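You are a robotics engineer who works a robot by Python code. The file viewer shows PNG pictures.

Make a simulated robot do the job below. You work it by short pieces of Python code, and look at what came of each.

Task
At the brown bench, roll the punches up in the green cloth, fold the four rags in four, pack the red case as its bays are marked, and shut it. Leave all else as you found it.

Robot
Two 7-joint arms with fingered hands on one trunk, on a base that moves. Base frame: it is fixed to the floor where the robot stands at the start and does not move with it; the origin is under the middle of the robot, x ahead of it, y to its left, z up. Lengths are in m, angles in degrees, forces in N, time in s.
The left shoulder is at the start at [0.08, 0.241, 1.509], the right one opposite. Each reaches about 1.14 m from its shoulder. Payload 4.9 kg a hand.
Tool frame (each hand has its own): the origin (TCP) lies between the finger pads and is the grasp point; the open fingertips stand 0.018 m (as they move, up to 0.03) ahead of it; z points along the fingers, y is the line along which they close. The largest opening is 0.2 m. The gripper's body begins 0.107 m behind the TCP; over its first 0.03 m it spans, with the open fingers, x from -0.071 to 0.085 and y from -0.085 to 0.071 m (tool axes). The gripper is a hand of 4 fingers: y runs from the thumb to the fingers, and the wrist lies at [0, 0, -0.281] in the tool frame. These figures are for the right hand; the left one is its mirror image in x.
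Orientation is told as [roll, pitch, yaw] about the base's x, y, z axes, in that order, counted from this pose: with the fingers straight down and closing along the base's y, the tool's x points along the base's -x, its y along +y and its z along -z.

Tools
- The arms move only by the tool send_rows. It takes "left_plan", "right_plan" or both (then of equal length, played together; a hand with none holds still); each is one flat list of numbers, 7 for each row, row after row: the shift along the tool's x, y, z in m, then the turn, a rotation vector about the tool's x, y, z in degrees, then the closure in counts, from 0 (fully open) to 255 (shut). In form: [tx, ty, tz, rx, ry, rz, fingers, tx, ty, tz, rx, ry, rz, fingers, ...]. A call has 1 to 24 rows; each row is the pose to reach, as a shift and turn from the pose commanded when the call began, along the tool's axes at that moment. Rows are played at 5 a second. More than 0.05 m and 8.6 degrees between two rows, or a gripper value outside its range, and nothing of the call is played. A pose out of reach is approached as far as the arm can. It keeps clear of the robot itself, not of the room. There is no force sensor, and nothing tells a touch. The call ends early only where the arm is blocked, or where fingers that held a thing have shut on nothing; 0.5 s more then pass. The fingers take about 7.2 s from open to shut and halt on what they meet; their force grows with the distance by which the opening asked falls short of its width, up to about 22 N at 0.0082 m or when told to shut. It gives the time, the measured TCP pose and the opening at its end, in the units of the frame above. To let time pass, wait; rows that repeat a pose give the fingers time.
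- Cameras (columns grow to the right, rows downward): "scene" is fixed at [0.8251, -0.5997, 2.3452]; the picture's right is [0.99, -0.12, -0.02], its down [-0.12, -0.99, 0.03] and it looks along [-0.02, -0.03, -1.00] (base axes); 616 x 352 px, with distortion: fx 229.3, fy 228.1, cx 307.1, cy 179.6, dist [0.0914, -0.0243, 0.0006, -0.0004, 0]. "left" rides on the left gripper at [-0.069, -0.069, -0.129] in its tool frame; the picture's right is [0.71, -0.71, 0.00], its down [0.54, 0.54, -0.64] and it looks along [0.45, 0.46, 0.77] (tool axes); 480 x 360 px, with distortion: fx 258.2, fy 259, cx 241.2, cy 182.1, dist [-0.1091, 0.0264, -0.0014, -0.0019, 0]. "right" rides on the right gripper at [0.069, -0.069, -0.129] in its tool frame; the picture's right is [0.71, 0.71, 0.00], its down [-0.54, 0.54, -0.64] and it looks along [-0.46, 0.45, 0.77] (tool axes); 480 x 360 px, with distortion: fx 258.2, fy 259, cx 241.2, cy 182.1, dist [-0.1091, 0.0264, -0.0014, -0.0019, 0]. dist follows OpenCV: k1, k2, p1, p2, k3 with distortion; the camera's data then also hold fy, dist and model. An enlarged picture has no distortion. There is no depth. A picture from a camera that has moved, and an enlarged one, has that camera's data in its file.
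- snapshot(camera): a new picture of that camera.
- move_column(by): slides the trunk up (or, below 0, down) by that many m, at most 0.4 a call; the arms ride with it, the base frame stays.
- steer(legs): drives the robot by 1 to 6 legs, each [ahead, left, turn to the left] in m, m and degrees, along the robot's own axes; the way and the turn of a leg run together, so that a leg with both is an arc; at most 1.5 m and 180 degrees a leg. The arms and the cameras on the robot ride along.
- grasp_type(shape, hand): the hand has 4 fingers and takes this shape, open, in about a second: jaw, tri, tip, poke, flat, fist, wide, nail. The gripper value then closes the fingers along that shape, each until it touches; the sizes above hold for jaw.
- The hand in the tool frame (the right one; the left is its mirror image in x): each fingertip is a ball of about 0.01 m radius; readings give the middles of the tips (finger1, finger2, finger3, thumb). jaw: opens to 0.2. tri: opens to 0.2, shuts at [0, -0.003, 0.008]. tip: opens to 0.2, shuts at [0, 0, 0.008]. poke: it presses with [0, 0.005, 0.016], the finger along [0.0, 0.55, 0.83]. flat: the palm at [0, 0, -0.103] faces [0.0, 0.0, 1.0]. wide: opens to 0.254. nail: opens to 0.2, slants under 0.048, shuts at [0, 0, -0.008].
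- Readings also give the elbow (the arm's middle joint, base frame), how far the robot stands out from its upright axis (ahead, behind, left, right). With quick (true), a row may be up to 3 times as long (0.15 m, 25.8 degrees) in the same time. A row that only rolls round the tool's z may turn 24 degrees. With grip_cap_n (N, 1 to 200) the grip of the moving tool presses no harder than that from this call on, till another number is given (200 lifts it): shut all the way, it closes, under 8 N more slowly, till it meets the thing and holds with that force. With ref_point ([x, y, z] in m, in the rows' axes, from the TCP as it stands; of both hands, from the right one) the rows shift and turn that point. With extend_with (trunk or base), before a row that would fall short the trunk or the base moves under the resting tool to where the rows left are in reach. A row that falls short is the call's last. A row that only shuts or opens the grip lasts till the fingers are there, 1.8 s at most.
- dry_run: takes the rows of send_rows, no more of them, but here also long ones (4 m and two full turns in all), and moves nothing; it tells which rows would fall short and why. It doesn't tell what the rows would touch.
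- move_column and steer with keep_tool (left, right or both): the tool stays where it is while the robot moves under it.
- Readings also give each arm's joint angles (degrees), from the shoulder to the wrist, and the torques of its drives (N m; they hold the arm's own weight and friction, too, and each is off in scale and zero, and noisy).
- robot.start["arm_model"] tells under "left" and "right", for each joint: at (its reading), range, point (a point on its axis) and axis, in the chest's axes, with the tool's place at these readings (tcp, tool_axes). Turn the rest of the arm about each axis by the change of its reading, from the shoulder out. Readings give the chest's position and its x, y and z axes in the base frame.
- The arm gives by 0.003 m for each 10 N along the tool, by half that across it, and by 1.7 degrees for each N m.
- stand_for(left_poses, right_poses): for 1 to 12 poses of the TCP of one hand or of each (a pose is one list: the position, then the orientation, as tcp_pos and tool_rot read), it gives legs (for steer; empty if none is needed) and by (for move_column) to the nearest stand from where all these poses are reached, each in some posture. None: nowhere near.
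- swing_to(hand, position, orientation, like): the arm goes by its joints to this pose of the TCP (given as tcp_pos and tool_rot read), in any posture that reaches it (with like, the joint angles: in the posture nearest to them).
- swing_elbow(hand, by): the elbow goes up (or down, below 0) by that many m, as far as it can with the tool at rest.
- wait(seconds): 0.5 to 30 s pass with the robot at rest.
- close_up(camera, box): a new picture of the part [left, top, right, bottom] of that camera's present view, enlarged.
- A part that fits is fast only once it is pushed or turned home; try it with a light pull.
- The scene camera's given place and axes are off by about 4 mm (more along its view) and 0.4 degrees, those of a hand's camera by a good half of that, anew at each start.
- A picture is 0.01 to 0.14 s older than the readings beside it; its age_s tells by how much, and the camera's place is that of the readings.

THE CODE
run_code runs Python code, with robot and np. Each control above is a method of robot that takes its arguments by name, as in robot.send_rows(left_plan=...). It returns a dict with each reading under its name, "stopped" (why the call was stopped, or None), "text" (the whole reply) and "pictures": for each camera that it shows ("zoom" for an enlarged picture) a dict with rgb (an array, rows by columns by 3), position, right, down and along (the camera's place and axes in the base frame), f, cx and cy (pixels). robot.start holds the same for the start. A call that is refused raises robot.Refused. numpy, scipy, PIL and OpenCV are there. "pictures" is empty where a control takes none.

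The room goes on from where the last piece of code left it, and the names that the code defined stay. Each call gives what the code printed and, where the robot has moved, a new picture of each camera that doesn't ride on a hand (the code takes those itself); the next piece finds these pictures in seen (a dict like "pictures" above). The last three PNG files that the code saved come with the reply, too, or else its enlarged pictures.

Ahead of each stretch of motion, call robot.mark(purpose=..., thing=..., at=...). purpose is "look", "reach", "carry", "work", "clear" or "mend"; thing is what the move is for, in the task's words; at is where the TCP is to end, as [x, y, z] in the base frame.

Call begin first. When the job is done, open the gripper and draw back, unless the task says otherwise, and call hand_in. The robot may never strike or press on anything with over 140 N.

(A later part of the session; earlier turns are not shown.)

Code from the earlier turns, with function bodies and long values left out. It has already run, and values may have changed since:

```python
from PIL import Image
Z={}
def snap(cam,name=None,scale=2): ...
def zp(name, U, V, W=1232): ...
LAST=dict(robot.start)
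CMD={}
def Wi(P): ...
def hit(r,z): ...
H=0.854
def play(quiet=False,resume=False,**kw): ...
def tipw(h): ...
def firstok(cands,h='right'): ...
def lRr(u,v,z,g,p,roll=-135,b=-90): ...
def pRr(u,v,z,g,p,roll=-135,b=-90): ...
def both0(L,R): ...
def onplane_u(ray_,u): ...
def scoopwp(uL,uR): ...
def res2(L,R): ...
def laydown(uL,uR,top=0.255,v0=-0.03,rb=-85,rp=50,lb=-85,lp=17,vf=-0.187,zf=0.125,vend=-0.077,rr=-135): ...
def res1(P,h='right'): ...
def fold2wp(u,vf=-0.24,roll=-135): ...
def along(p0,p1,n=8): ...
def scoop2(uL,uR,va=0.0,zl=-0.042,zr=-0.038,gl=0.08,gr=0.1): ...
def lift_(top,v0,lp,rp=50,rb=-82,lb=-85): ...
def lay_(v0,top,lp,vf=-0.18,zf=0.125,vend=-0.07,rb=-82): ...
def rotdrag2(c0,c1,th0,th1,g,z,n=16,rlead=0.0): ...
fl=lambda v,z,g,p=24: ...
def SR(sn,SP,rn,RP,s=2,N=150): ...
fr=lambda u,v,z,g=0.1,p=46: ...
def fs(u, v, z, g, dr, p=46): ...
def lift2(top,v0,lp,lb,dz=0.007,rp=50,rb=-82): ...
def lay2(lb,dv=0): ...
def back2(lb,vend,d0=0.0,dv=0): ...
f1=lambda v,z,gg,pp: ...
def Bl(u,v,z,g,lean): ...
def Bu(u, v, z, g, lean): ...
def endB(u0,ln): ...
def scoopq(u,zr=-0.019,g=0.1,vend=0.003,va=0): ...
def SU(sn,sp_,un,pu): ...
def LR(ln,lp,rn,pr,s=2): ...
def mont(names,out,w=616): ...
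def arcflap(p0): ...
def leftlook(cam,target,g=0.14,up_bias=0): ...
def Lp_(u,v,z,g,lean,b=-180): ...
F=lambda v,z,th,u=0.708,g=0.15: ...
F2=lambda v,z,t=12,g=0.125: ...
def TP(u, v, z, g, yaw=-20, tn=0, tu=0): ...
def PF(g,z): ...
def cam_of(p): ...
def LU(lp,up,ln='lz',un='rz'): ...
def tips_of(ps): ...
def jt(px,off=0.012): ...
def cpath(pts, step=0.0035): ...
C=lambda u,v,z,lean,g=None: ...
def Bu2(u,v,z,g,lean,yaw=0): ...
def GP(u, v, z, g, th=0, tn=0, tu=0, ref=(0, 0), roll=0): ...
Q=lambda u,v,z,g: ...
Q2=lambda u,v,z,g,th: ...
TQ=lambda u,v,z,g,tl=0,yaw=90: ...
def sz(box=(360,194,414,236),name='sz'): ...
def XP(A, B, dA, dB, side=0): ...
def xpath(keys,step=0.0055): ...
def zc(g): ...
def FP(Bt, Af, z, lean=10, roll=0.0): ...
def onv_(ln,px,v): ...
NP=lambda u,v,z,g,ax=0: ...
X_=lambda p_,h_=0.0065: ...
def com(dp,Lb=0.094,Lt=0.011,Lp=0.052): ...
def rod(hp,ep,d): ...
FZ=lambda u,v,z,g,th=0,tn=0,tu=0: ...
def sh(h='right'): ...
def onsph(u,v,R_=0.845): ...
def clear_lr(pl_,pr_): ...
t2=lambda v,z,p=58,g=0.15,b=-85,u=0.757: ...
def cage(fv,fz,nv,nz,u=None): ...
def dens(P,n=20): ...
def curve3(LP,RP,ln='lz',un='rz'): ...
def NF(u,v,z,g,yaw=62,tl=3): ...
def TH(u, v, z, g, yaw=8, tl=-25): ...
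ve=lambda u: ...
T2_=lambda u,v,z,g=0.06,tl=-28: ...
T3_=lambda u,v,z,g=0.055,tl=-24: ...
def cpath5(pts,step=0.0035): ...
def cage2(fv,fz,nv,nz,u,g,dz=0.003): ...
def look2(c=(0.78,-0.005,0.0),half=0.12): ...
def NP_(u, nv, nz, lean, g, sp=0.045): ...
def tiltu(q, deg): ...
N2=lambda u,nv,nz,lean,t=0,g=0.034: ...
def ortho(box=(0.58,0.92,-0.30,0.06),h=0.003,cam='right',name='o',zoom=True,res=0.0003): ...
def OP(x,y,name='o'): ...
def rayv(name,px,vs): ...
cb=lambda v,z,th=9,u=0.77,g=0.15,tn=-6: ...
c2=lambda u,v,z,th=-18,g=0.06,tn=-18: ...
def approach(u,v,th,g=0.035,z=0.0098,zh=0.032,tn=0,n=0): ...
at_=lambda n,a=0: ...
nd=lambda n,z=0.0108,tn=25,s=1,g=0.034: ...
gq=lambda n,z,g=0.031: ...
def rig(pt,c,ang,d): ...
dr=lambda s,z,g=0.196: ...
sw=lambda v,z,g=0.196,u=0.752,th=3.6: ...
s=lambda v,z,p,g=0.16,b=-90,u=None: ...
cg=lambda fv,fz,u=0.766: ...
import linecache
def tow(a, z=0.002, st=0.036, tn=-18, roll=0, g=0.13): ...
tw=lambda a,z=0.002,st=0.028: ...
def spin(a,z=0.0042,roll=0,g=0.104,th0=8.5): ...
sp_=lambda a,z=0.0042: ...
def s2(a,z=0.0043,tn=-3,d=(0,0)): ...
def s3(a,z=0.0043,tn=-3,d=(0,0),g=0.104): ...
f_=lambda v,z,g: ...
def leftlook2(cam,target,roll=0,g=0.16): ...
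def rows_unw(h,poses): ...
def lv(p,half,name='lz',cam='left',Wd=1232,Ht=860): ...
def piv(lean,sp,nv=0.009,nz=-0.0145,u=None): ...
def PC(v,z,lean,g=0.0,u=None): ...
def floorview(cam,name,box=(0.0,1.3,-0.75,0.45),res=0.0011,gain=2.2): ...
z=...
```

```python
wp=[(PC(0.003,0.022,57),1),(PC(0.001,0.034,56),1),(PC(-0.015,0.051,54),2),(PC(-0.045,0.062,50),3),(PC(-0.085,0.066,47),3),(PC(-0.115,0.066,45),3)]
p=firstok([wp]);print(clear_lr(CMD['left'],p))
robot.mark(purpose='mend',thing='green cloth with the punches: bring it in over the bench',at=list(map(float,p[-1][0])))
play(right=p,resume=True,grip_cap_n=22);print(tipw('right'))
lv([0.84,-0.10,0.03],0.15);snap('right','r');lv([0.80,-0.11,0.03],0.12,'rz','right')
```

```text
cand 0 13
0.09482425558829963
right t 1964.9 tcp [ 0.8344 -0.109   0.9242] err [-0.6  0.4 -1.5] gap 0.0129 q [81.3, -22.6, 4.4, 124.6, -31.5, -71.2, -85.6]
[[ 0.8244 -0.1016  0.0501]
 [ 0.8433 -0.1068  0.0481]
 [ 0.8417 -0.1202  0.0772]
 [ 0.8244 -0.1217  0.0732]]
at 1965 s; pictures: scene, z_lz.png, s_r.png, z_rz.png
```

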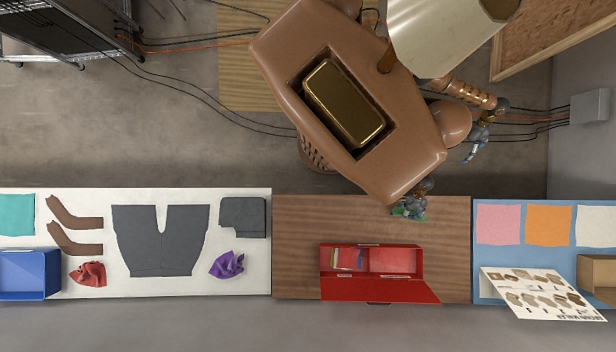

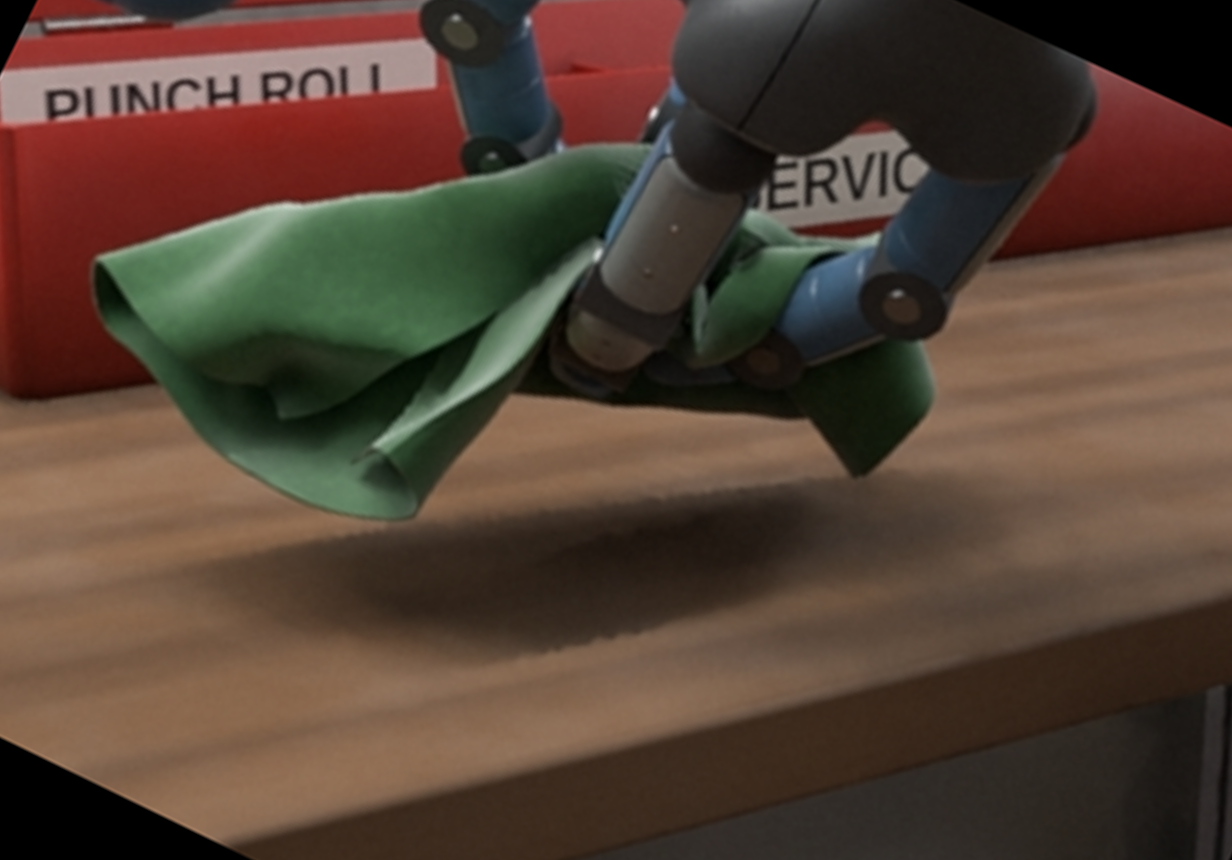

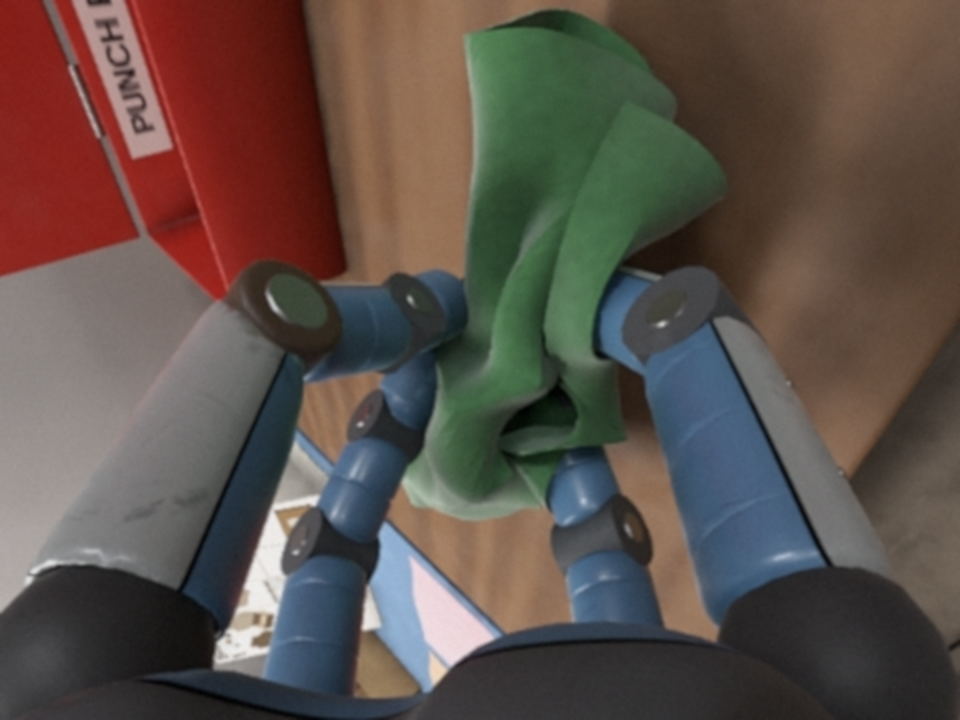

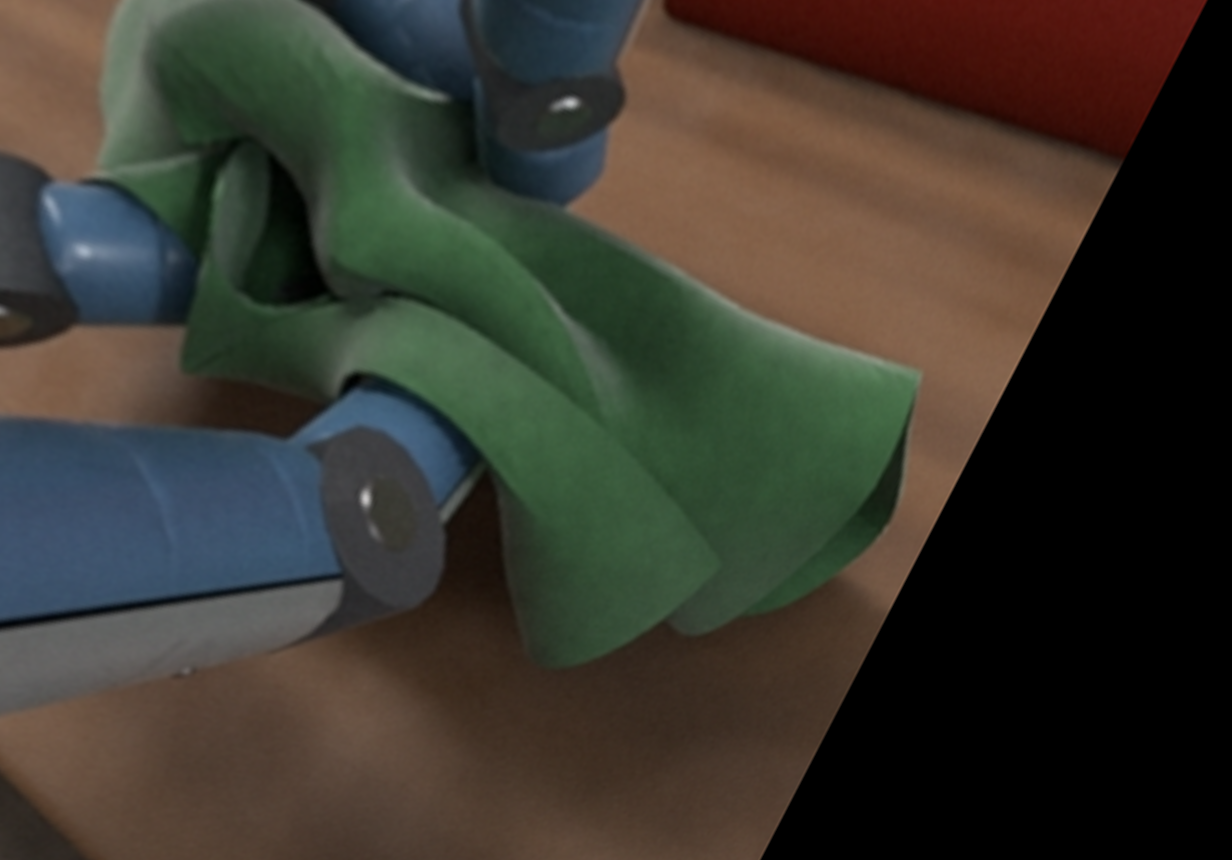

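```python
old=Z['lz']['rgb'].copy();lv([0.84,-0.10,0.03],0.15);new=Z['lz']['rgb']
Image.fromarray(np.clip(np.abs(new.astype(int)-old)*4,0,255).astype('u1')).save('z_d.png')
for px in [(520,392),(660,403),(800,420),(95,262),(290,203),(415,518),(862,476)]:print(px,rayv('lz',px,[-0.10,-0.115,-0.13]))
sz((380,195,440,233))
```

```text
(520, 392) [[0.867, -0.1, 0.043], [0.858, -0.115, 0.039], [0.85, -0.13, 0.034]]
(660, 403) [[0.827, -0.1, 0.035], [0.817, -0.115, 0.03], [0.808, -0.13, 0.025]]
(800, 420) [[0.785, -0.1, 0.024], [0.774, -0.115, 0.019], [0.762, -0.13, 0.014]]
(95, 262) [[0.97, -0.1, 0.087], [0.965, -0.115, 0.083], [0.959, -0.13, 0.08]]
(290, 203) [[0.925, -0.1, 0.095], [0.918, -0.115, 0.091], [0.911, -0.13, 0.088]]
(415, 518) [[0.896, -0.1, 0.017], [0.888, -0.115, 0.012], [0.88, -0.13, 0.006]]
(862, 476) [[0.764, -0.1, 0.006], [0.753, -0.115, 0.0], [0.741, -0.13, -0.005]]
at 1965 s; pictures: z_lz.png, z_d.png, z_sz.png
```

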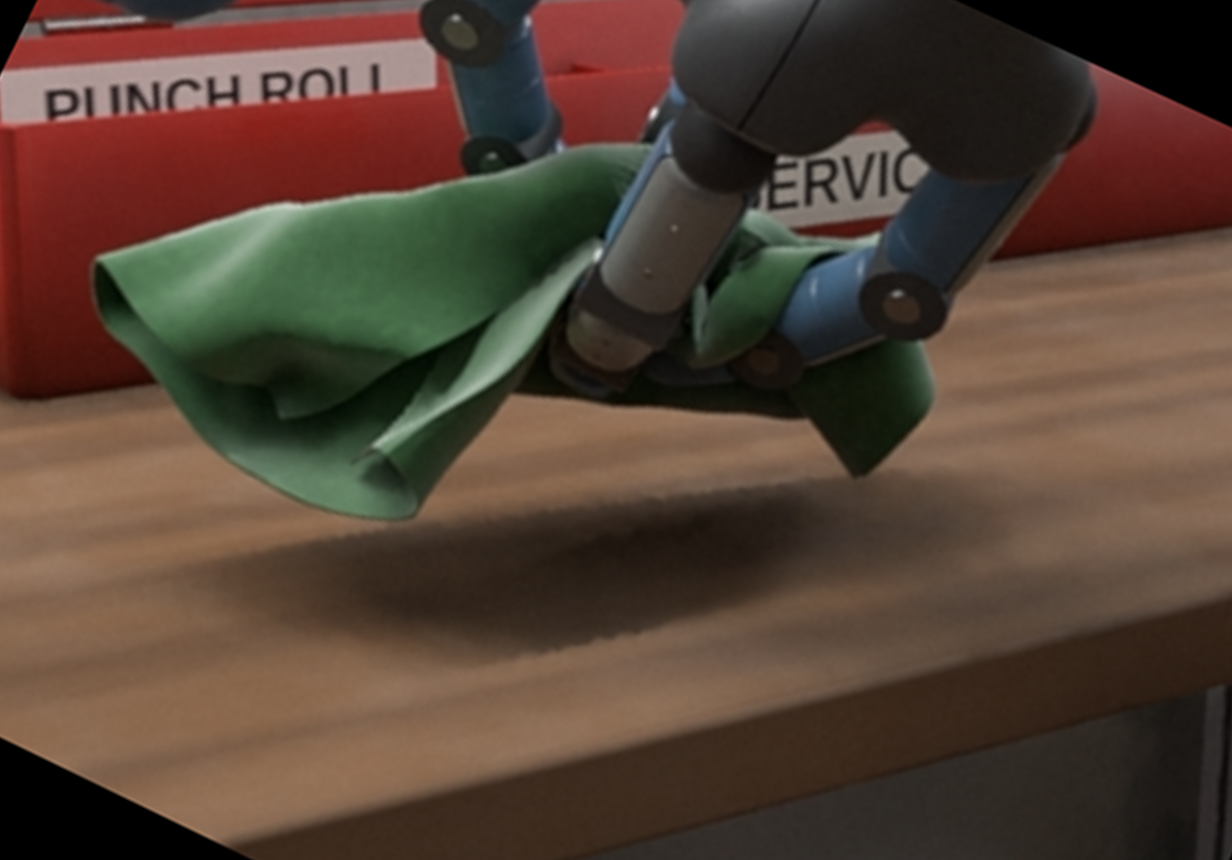

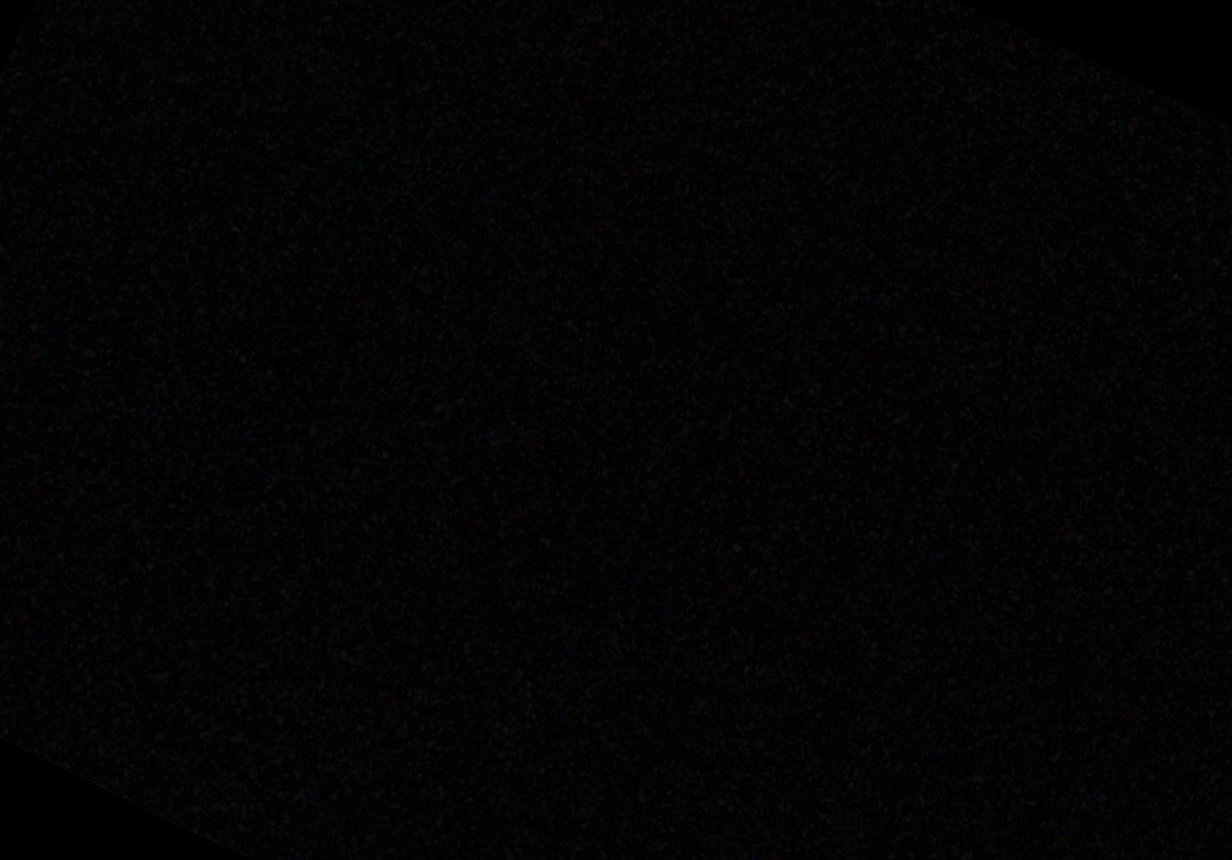

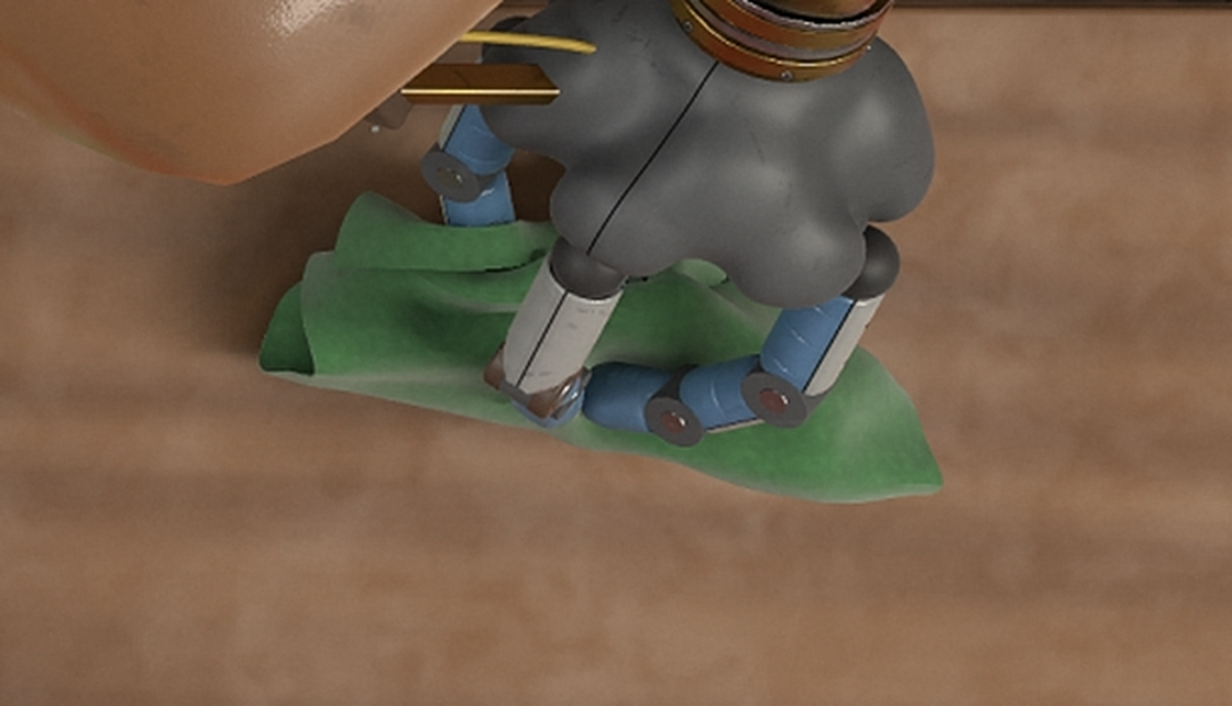

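```python
def PB(u,v,z,lean,g=0.0,yaw=0):return pRr(u,v,z,g,90-lean,-135,-90+yaw)
wp=[(PB(0.815,-0.09,0.078,43,0,3),3),(PB(0.795,-0.075,0.076,41,0,7),3),(PB(0.792,-0.098,0.048,39,0,8),3),(PB(0.792,-0.097,0.035,38,0,8),2),(PB(0.792,-0.083,0.023,38,0,6),3)]
p=firstok([wp]);print(clear_lr(CMD['left'],p),tips_of(p[-1]).round(3))
robot.mark(purpose='mend',thing='green cloth with three punches: lay it on the bench',at=list(map(float,p[-1][0])))
play(right=p,resume=True,grip_cap_n=22);print(tipw('right'))
lv([0.80,-0.08,0.015],0.15);snap('right','r');sz((365,192,435,236))
```

```text
cand 0 14
0.21834118635079375 [[ 0.785 -0.078  0.019]
 [ 0.798 -0.077  0.019]
 [ 0.799 -0.088  0.027]
 [ 0.786 -0.089  0.027]]
right t 1968.3 tcp [ 0.7915 -0.0776  0.882 ] err [ 0.1  0.5 -1.3] gap 0.0132 q [81.2, -29.1, 9.5, 125.6, -19.3, -66.9, -94.1]
[[ 0.781  -0.0683  0.0102]
 [ 0.8012 -0.0724  0.0079]
 [ 0.7993 -0.0895  0.0335]
 [ 0.7821 -0.0922  0.0282]]
at 1969 s; pictures: scene, z_lz.png, s_r.png, z_sz.png
```

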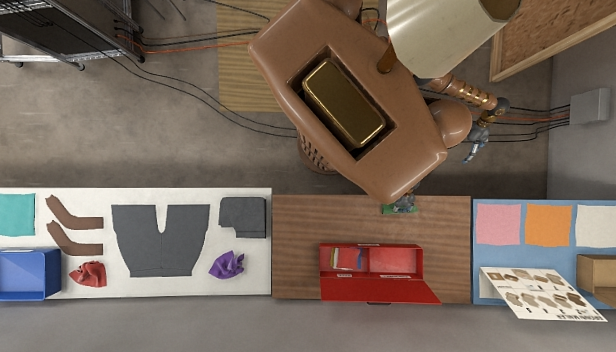

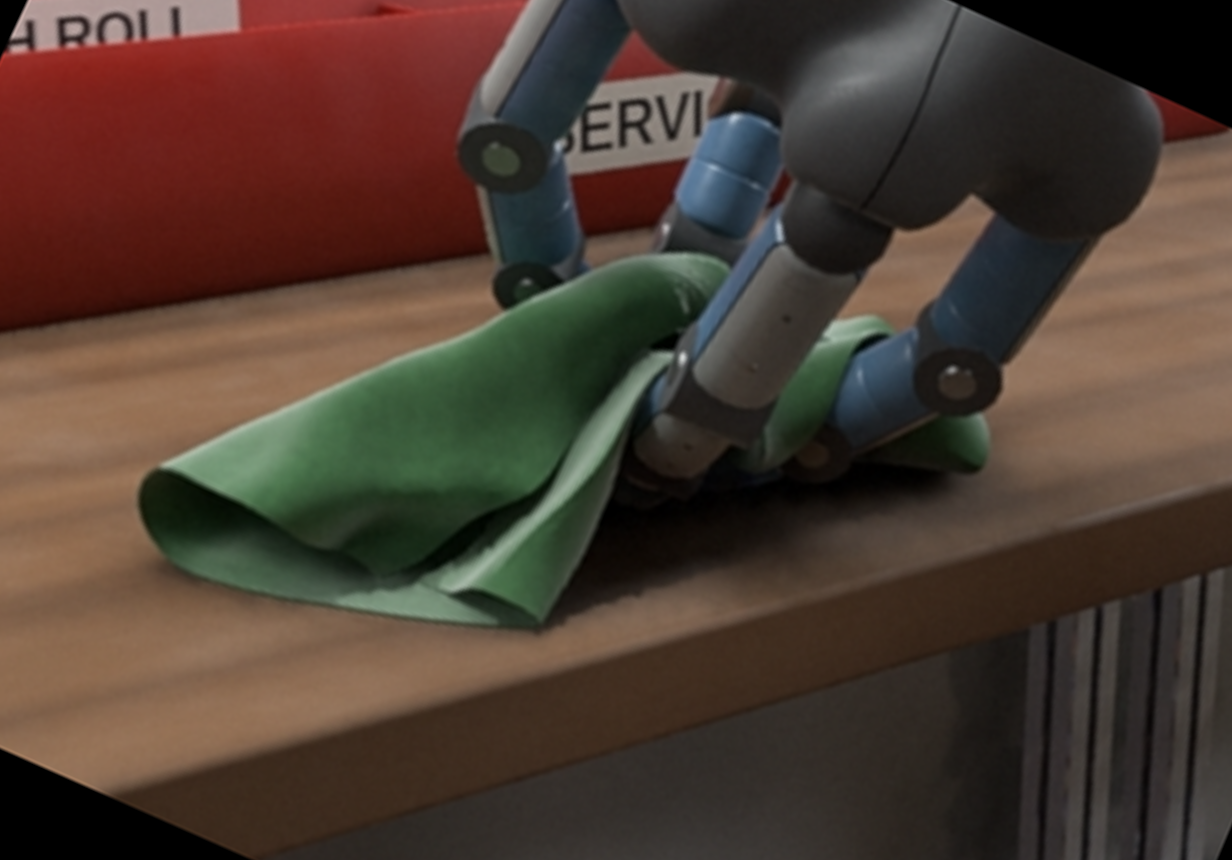

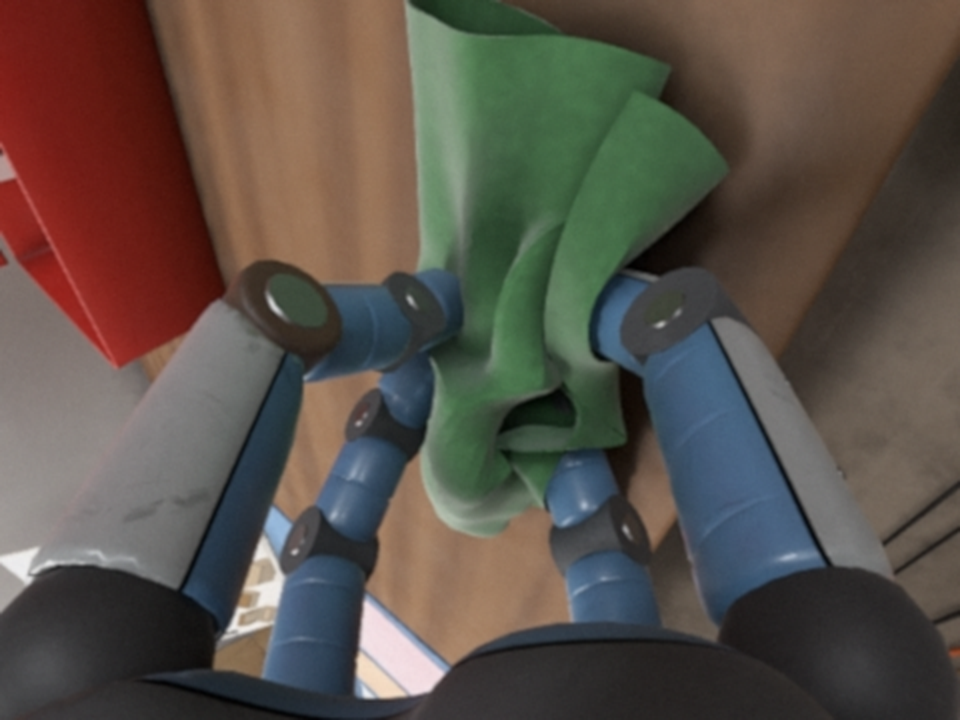

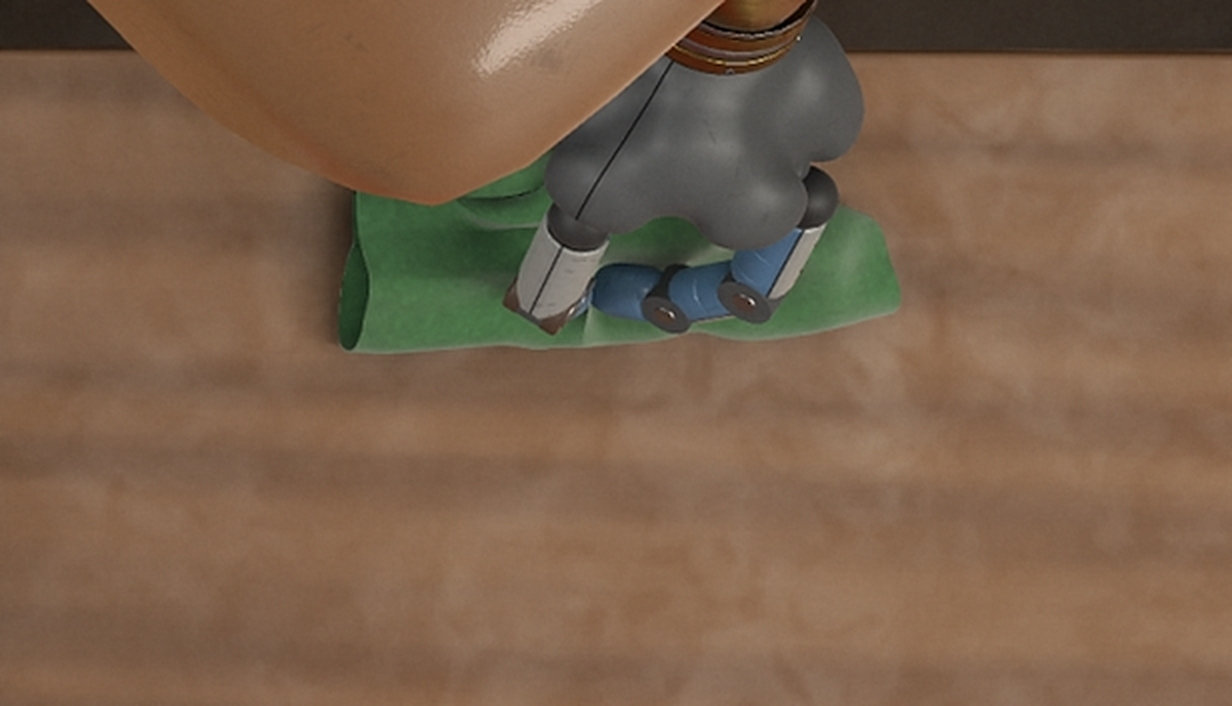

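```python
sb=lambda v,z,p,g,b=-86,u=0.795:lRr(u,v,z,g,p,-135,b)
wp=[(sb(-0.068,0.011,52,0.04,-84,0.792),5),(sb(-0.055,0.012,52,0.08),7),(sb(-0.040,0.012,50,0.12,-88,0.80),7)]
p=firstok([wp])
robot.mark(purpose='mend',thing='green cloth: let go and spread its flaps',at=list(map(float,p[-1][0])))
play(right=p,resume=True,grip_cap_n=12);print(tipw('right'))
lv([0.80,-0.07,0.015],0.15);snap('right','r');sz((365,192,435,236))
```

```text
cand 0 19
right t 1973.2 tcp [ 0.8008 -0.0717  0.9028] err [-0.2  0.9 -0.9] gap 0.1194 q [81.4, -28.4, 5.9, 127.3, -25.5, -70.5, -88.1]
[[ 0.7495 -0.0404  0.011 ]
 [ 0.8497 -0.038   0.0119]
 [ 0.8516 -0.1129  0.0742]
 [ 0.7532 -0.1154  0.0742]]
at 1973 s; pictures: scene, z_lz.png, s_r.png, z_sz.png
```

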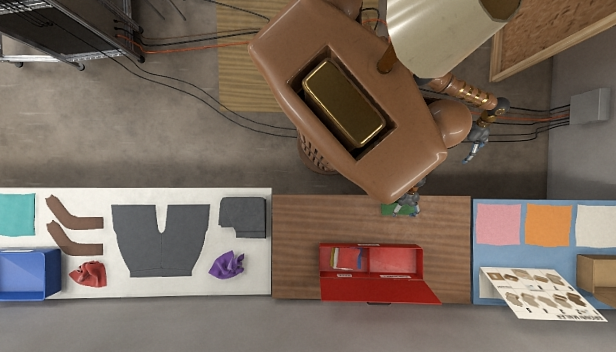

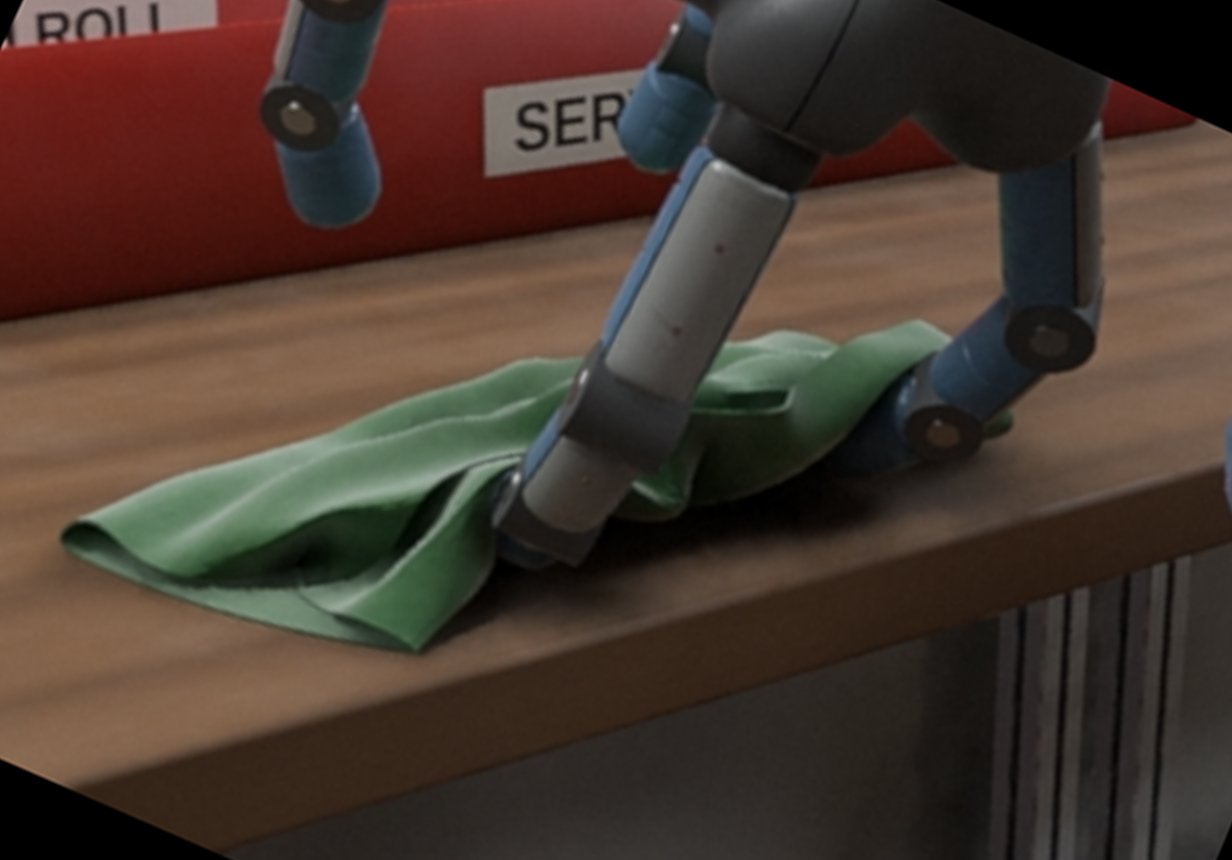

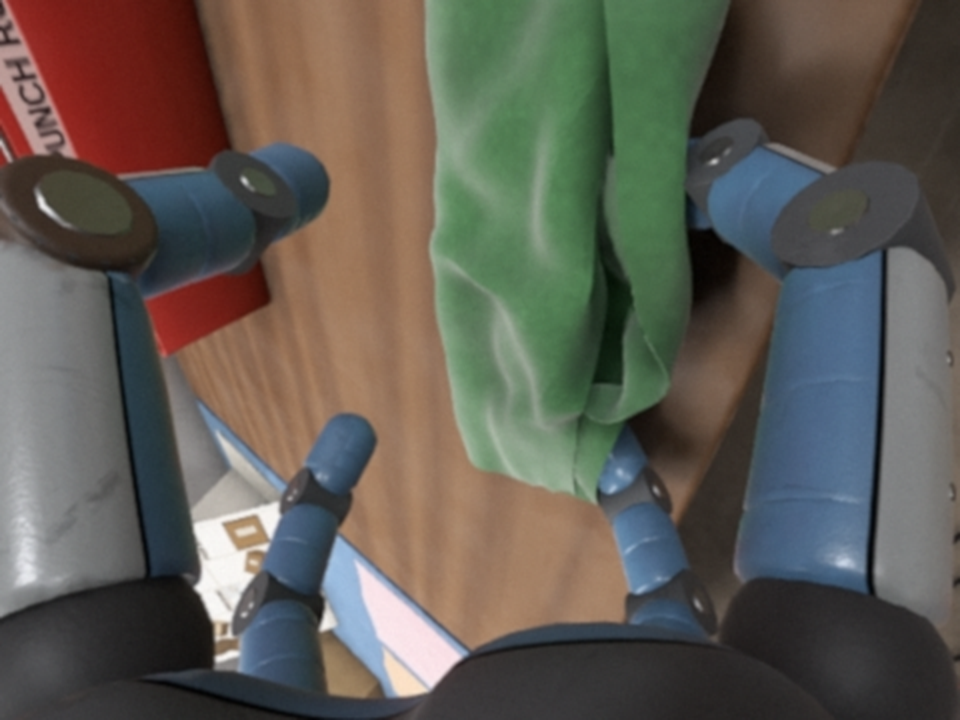

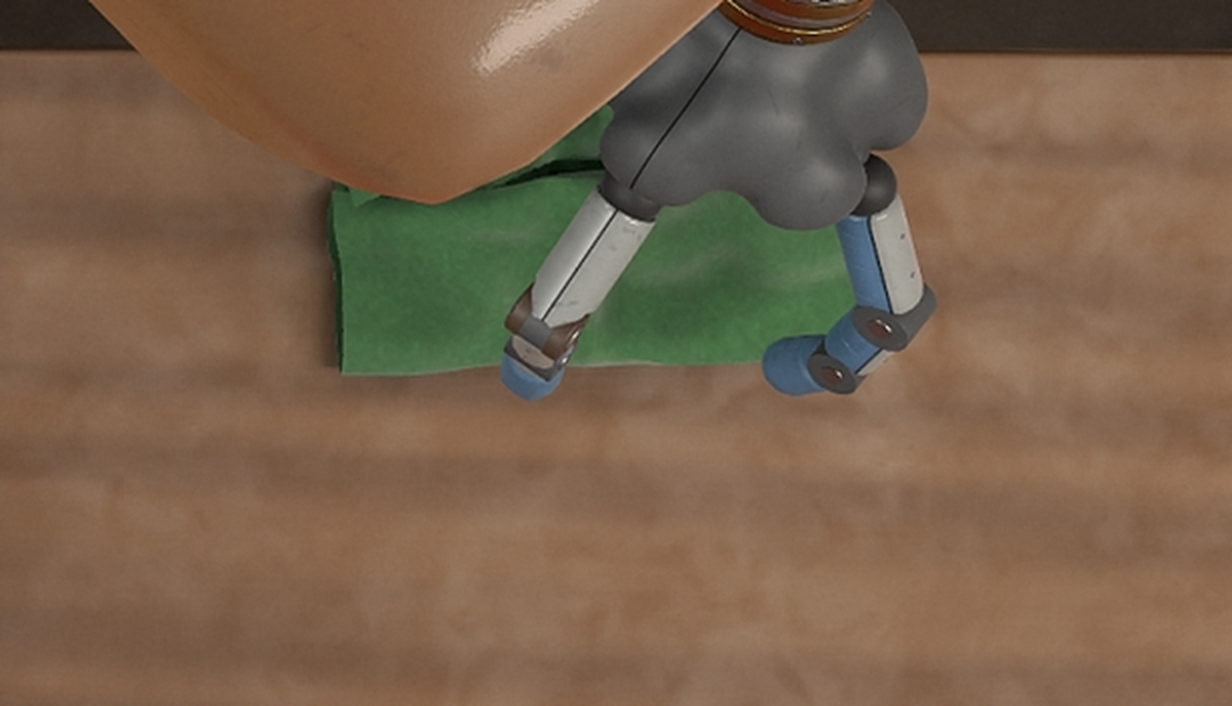

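```python
q=GP(0.80,-0.05,0.085,0.13,0,8,0,(0,0),0)
wp=[(sb(-0.015,0.011,50,0.13,-89,0.80),3),(sb(0.012,0.012,52,0.13,-90,0.80),2),(sb(0.02,0.05,60,0.13,-90,0.80),2),q]
p=firstok([wp])
robot.mark(purpose='mend',thing='green cloth: look at its flaps from above',at=list(map(float,p[-1][0])))
play(right=p,resume=True);print(tipw('right'))
ortho((0.66,0.96,-0.17,0.03),0.008,res=0.00026);lv([0.80,-0.07,0.01],0.15);sz((365,192,435,236))
```

```text
cand 0 10
right t 1975.9 tcp [ 0.7995 -0.0477  0.9463] err [-0.4  1.2 -0.6] gap 0.1293 q [87.9, -11.2, 14.1, 129.9, -1.1, -111.9, -104.8]
[[ 0.7476  0.0035  0.0769]
 [ 0.8523  0.0031  0.077 ]
 [ 0.8512 -0.1011  0.0914]
 [ 0.746  -0.1016  0.0925]]
at 1976 s; pictures: scene, z_o.png, z_lz.png, z_sz.png
```

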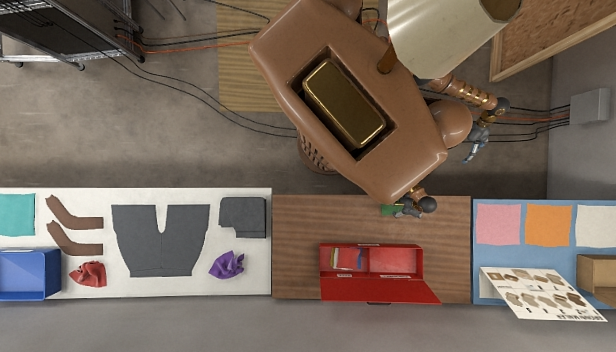

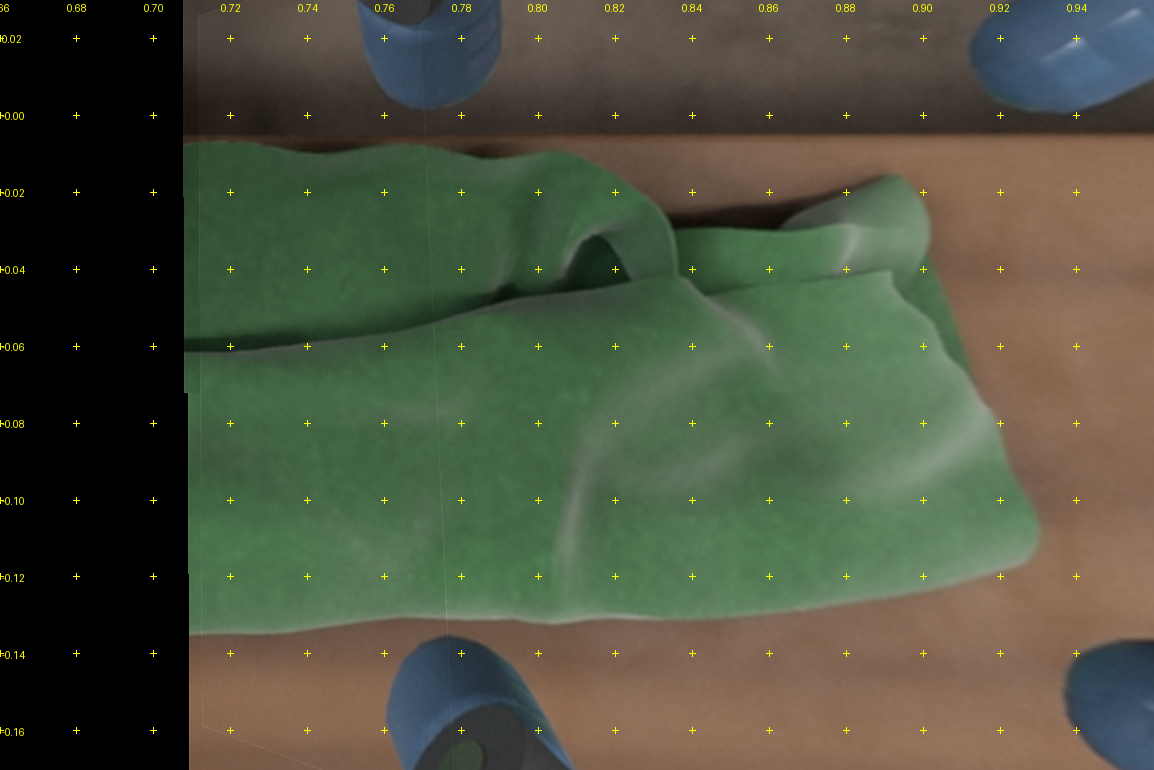

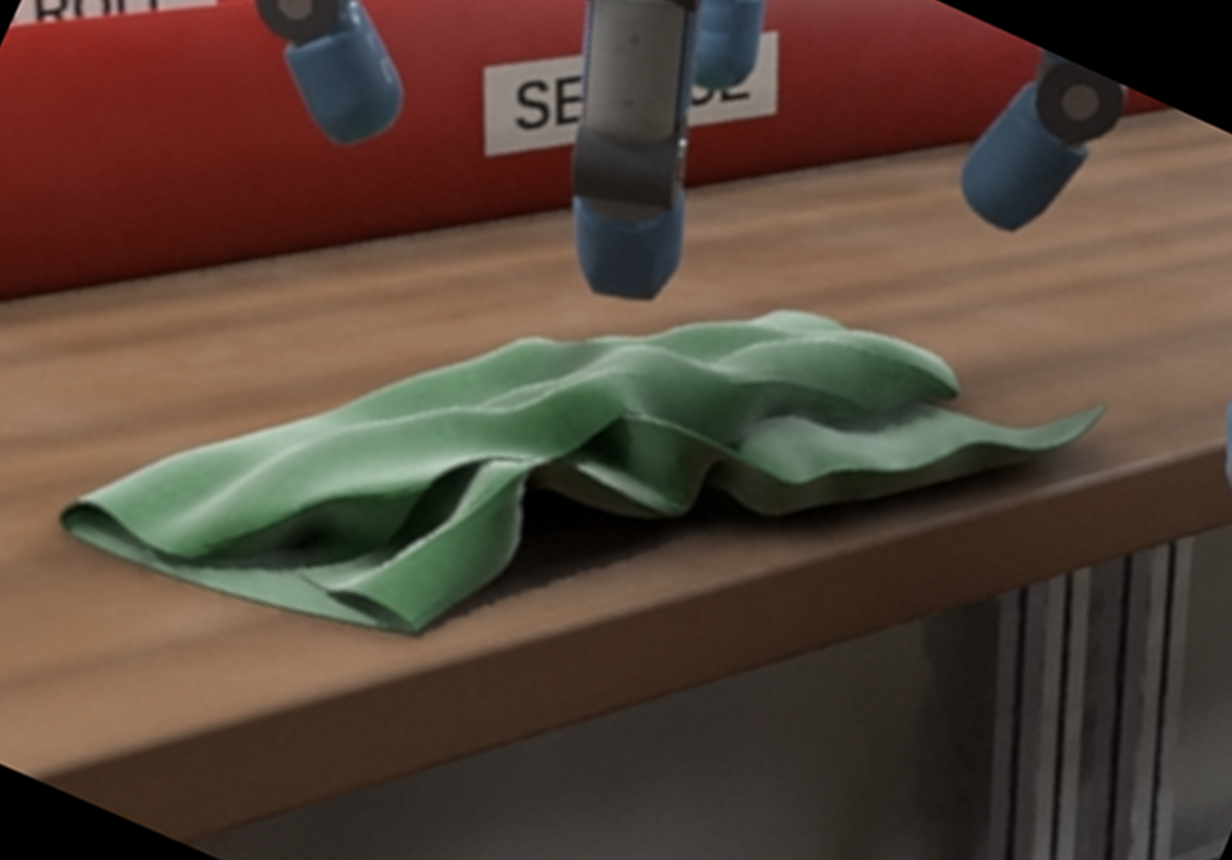

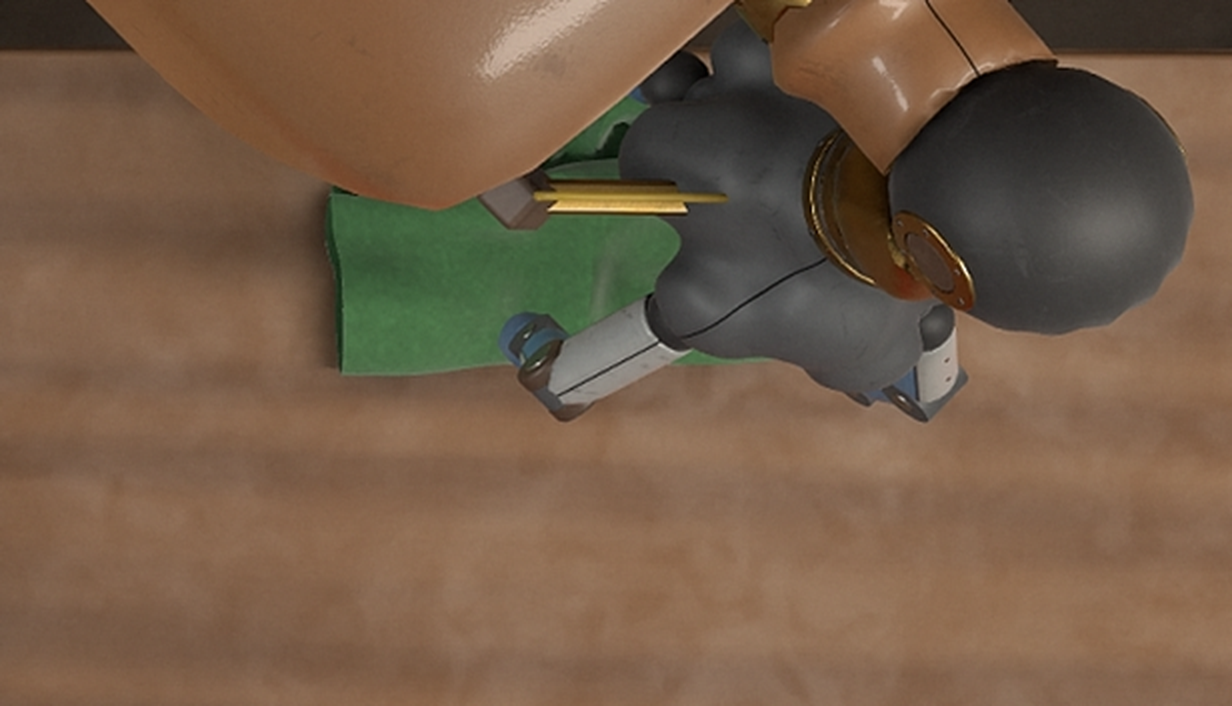

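```python
ks=sorted([k for k in linecache.cache if k.startswith('code')],key=lambda k:int(k[4:]))
cb=lambda v,z,g=0.085,u=0.765,tu=0:GP(u,v,z,g,0,18,tu,(0,1),0)
robot.mark(purpose='mend',thing='green cloth: stroke the inner flap back off the near punch',at=list(map(float,cb(-0.125,0.02)[0])))
p=firstok([[(cb(-0.085,0.045),8),(cb(-0.090,0.028),2),(cb(-0.090,0.022),1)]])
play(right=p,resume=True);print(tipw('right'))
lv([0.79,-0.09,0.012],0.12);lv([0.76,-0.09,0.01],0.11,'rz','right')
```

```text
cand 0 11
right t 1978.6 tcp [ 0.765  -0.1213  0.895 ] err [0.1 1.2 0. ] gap 0.0831 q [88.0, -12.9, 19.3, 122.0, -3.2, -93.9, -109.8]
[[ 0.7284 -0.0893  0.0232]
 [ 0.8015 -0.0891  0.0232]
 [ 0.802  -0.1585  0.0443]
 [ 0.7291 -0.1589  0.0437]]
at 1979 s; pictures: scene, z_lz.png, z_rz.png
```

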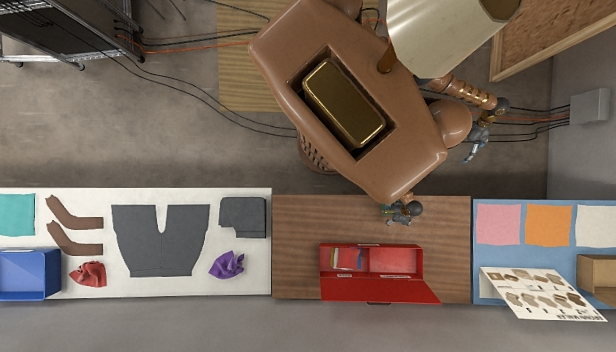

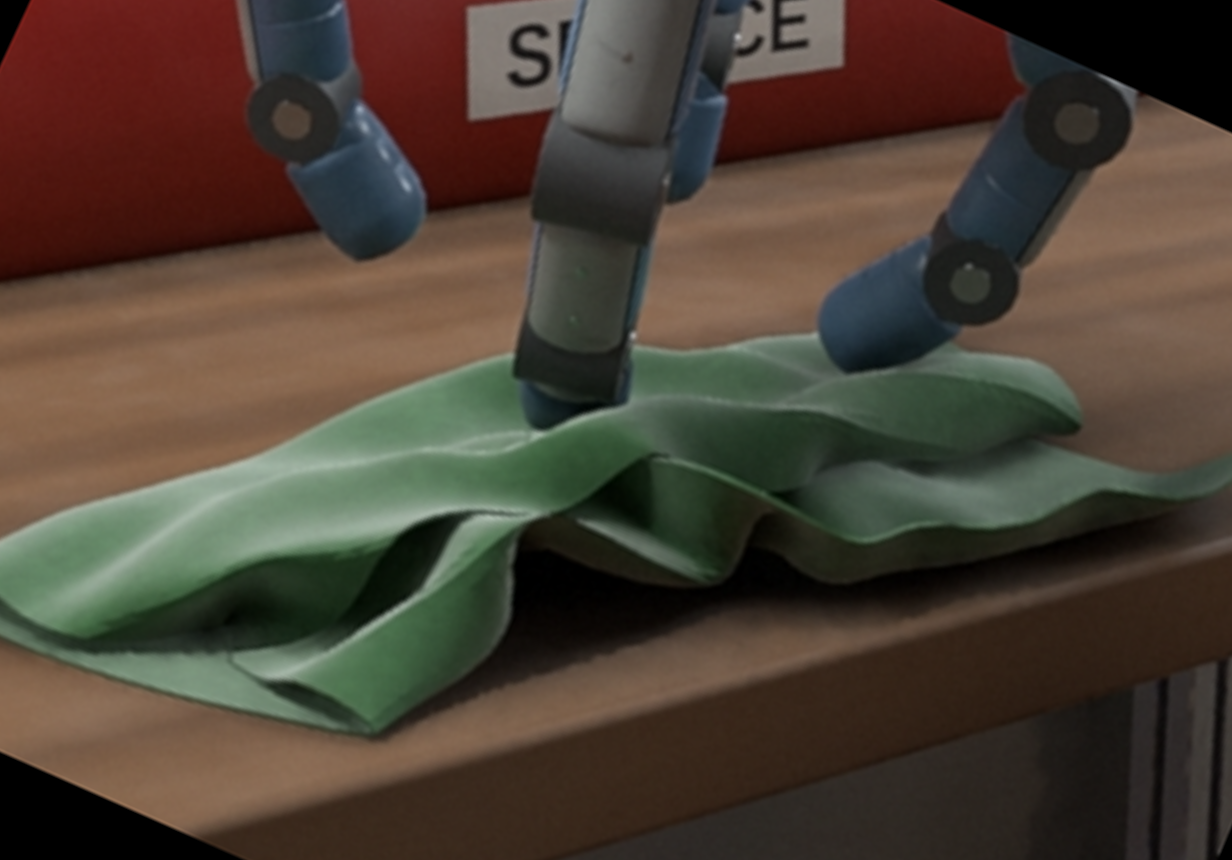

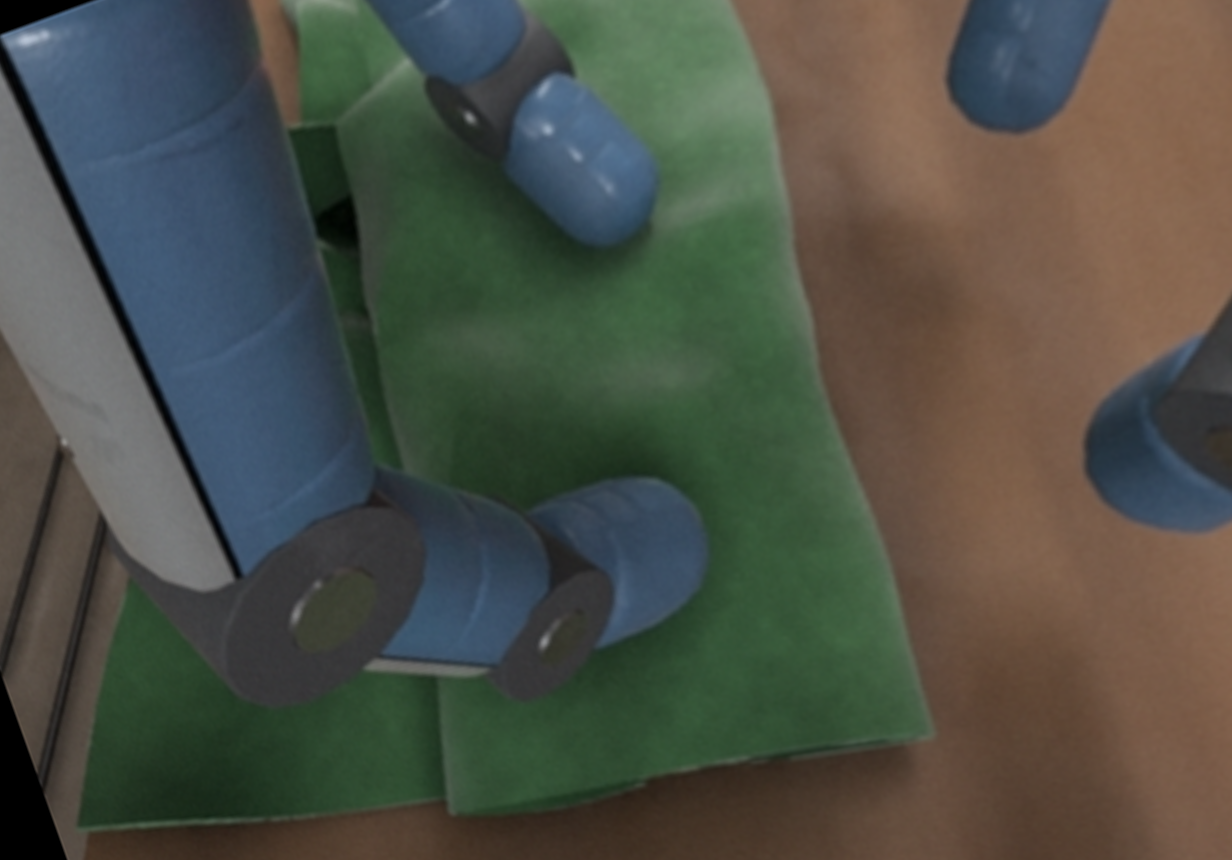

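```python
p=firstok([[(cb(-0.090,0.0188),1),(cb(-0.120,0.0188),6)]])
play(right=p,resume=True);print(tipw('right'))
lv([0.79,-0.09,0.012],0.14);ortho((0.66,0.96,-0.17,0.03),0.008,res=0.00026)
```

```text
cand 0 7
right t 1980.5 tcp [ 0.7651 -0.1499  0.8951] err [0.4 2.6 3.3] gap 0.0834 q [88.5, -8.7, 21.8, 118.4, -2.7, -94.7, -113.3]
[[ 0.7287 -0.1168  0.0222]
 [ 0.802  -0.1157  0.0235]
 [ 0.8023 -0.187   0.0441]
 [ 0.7294 -0.1876  0.0431]]
at 1981 s; pictures: scene, z_lz.png, z_o.png
```

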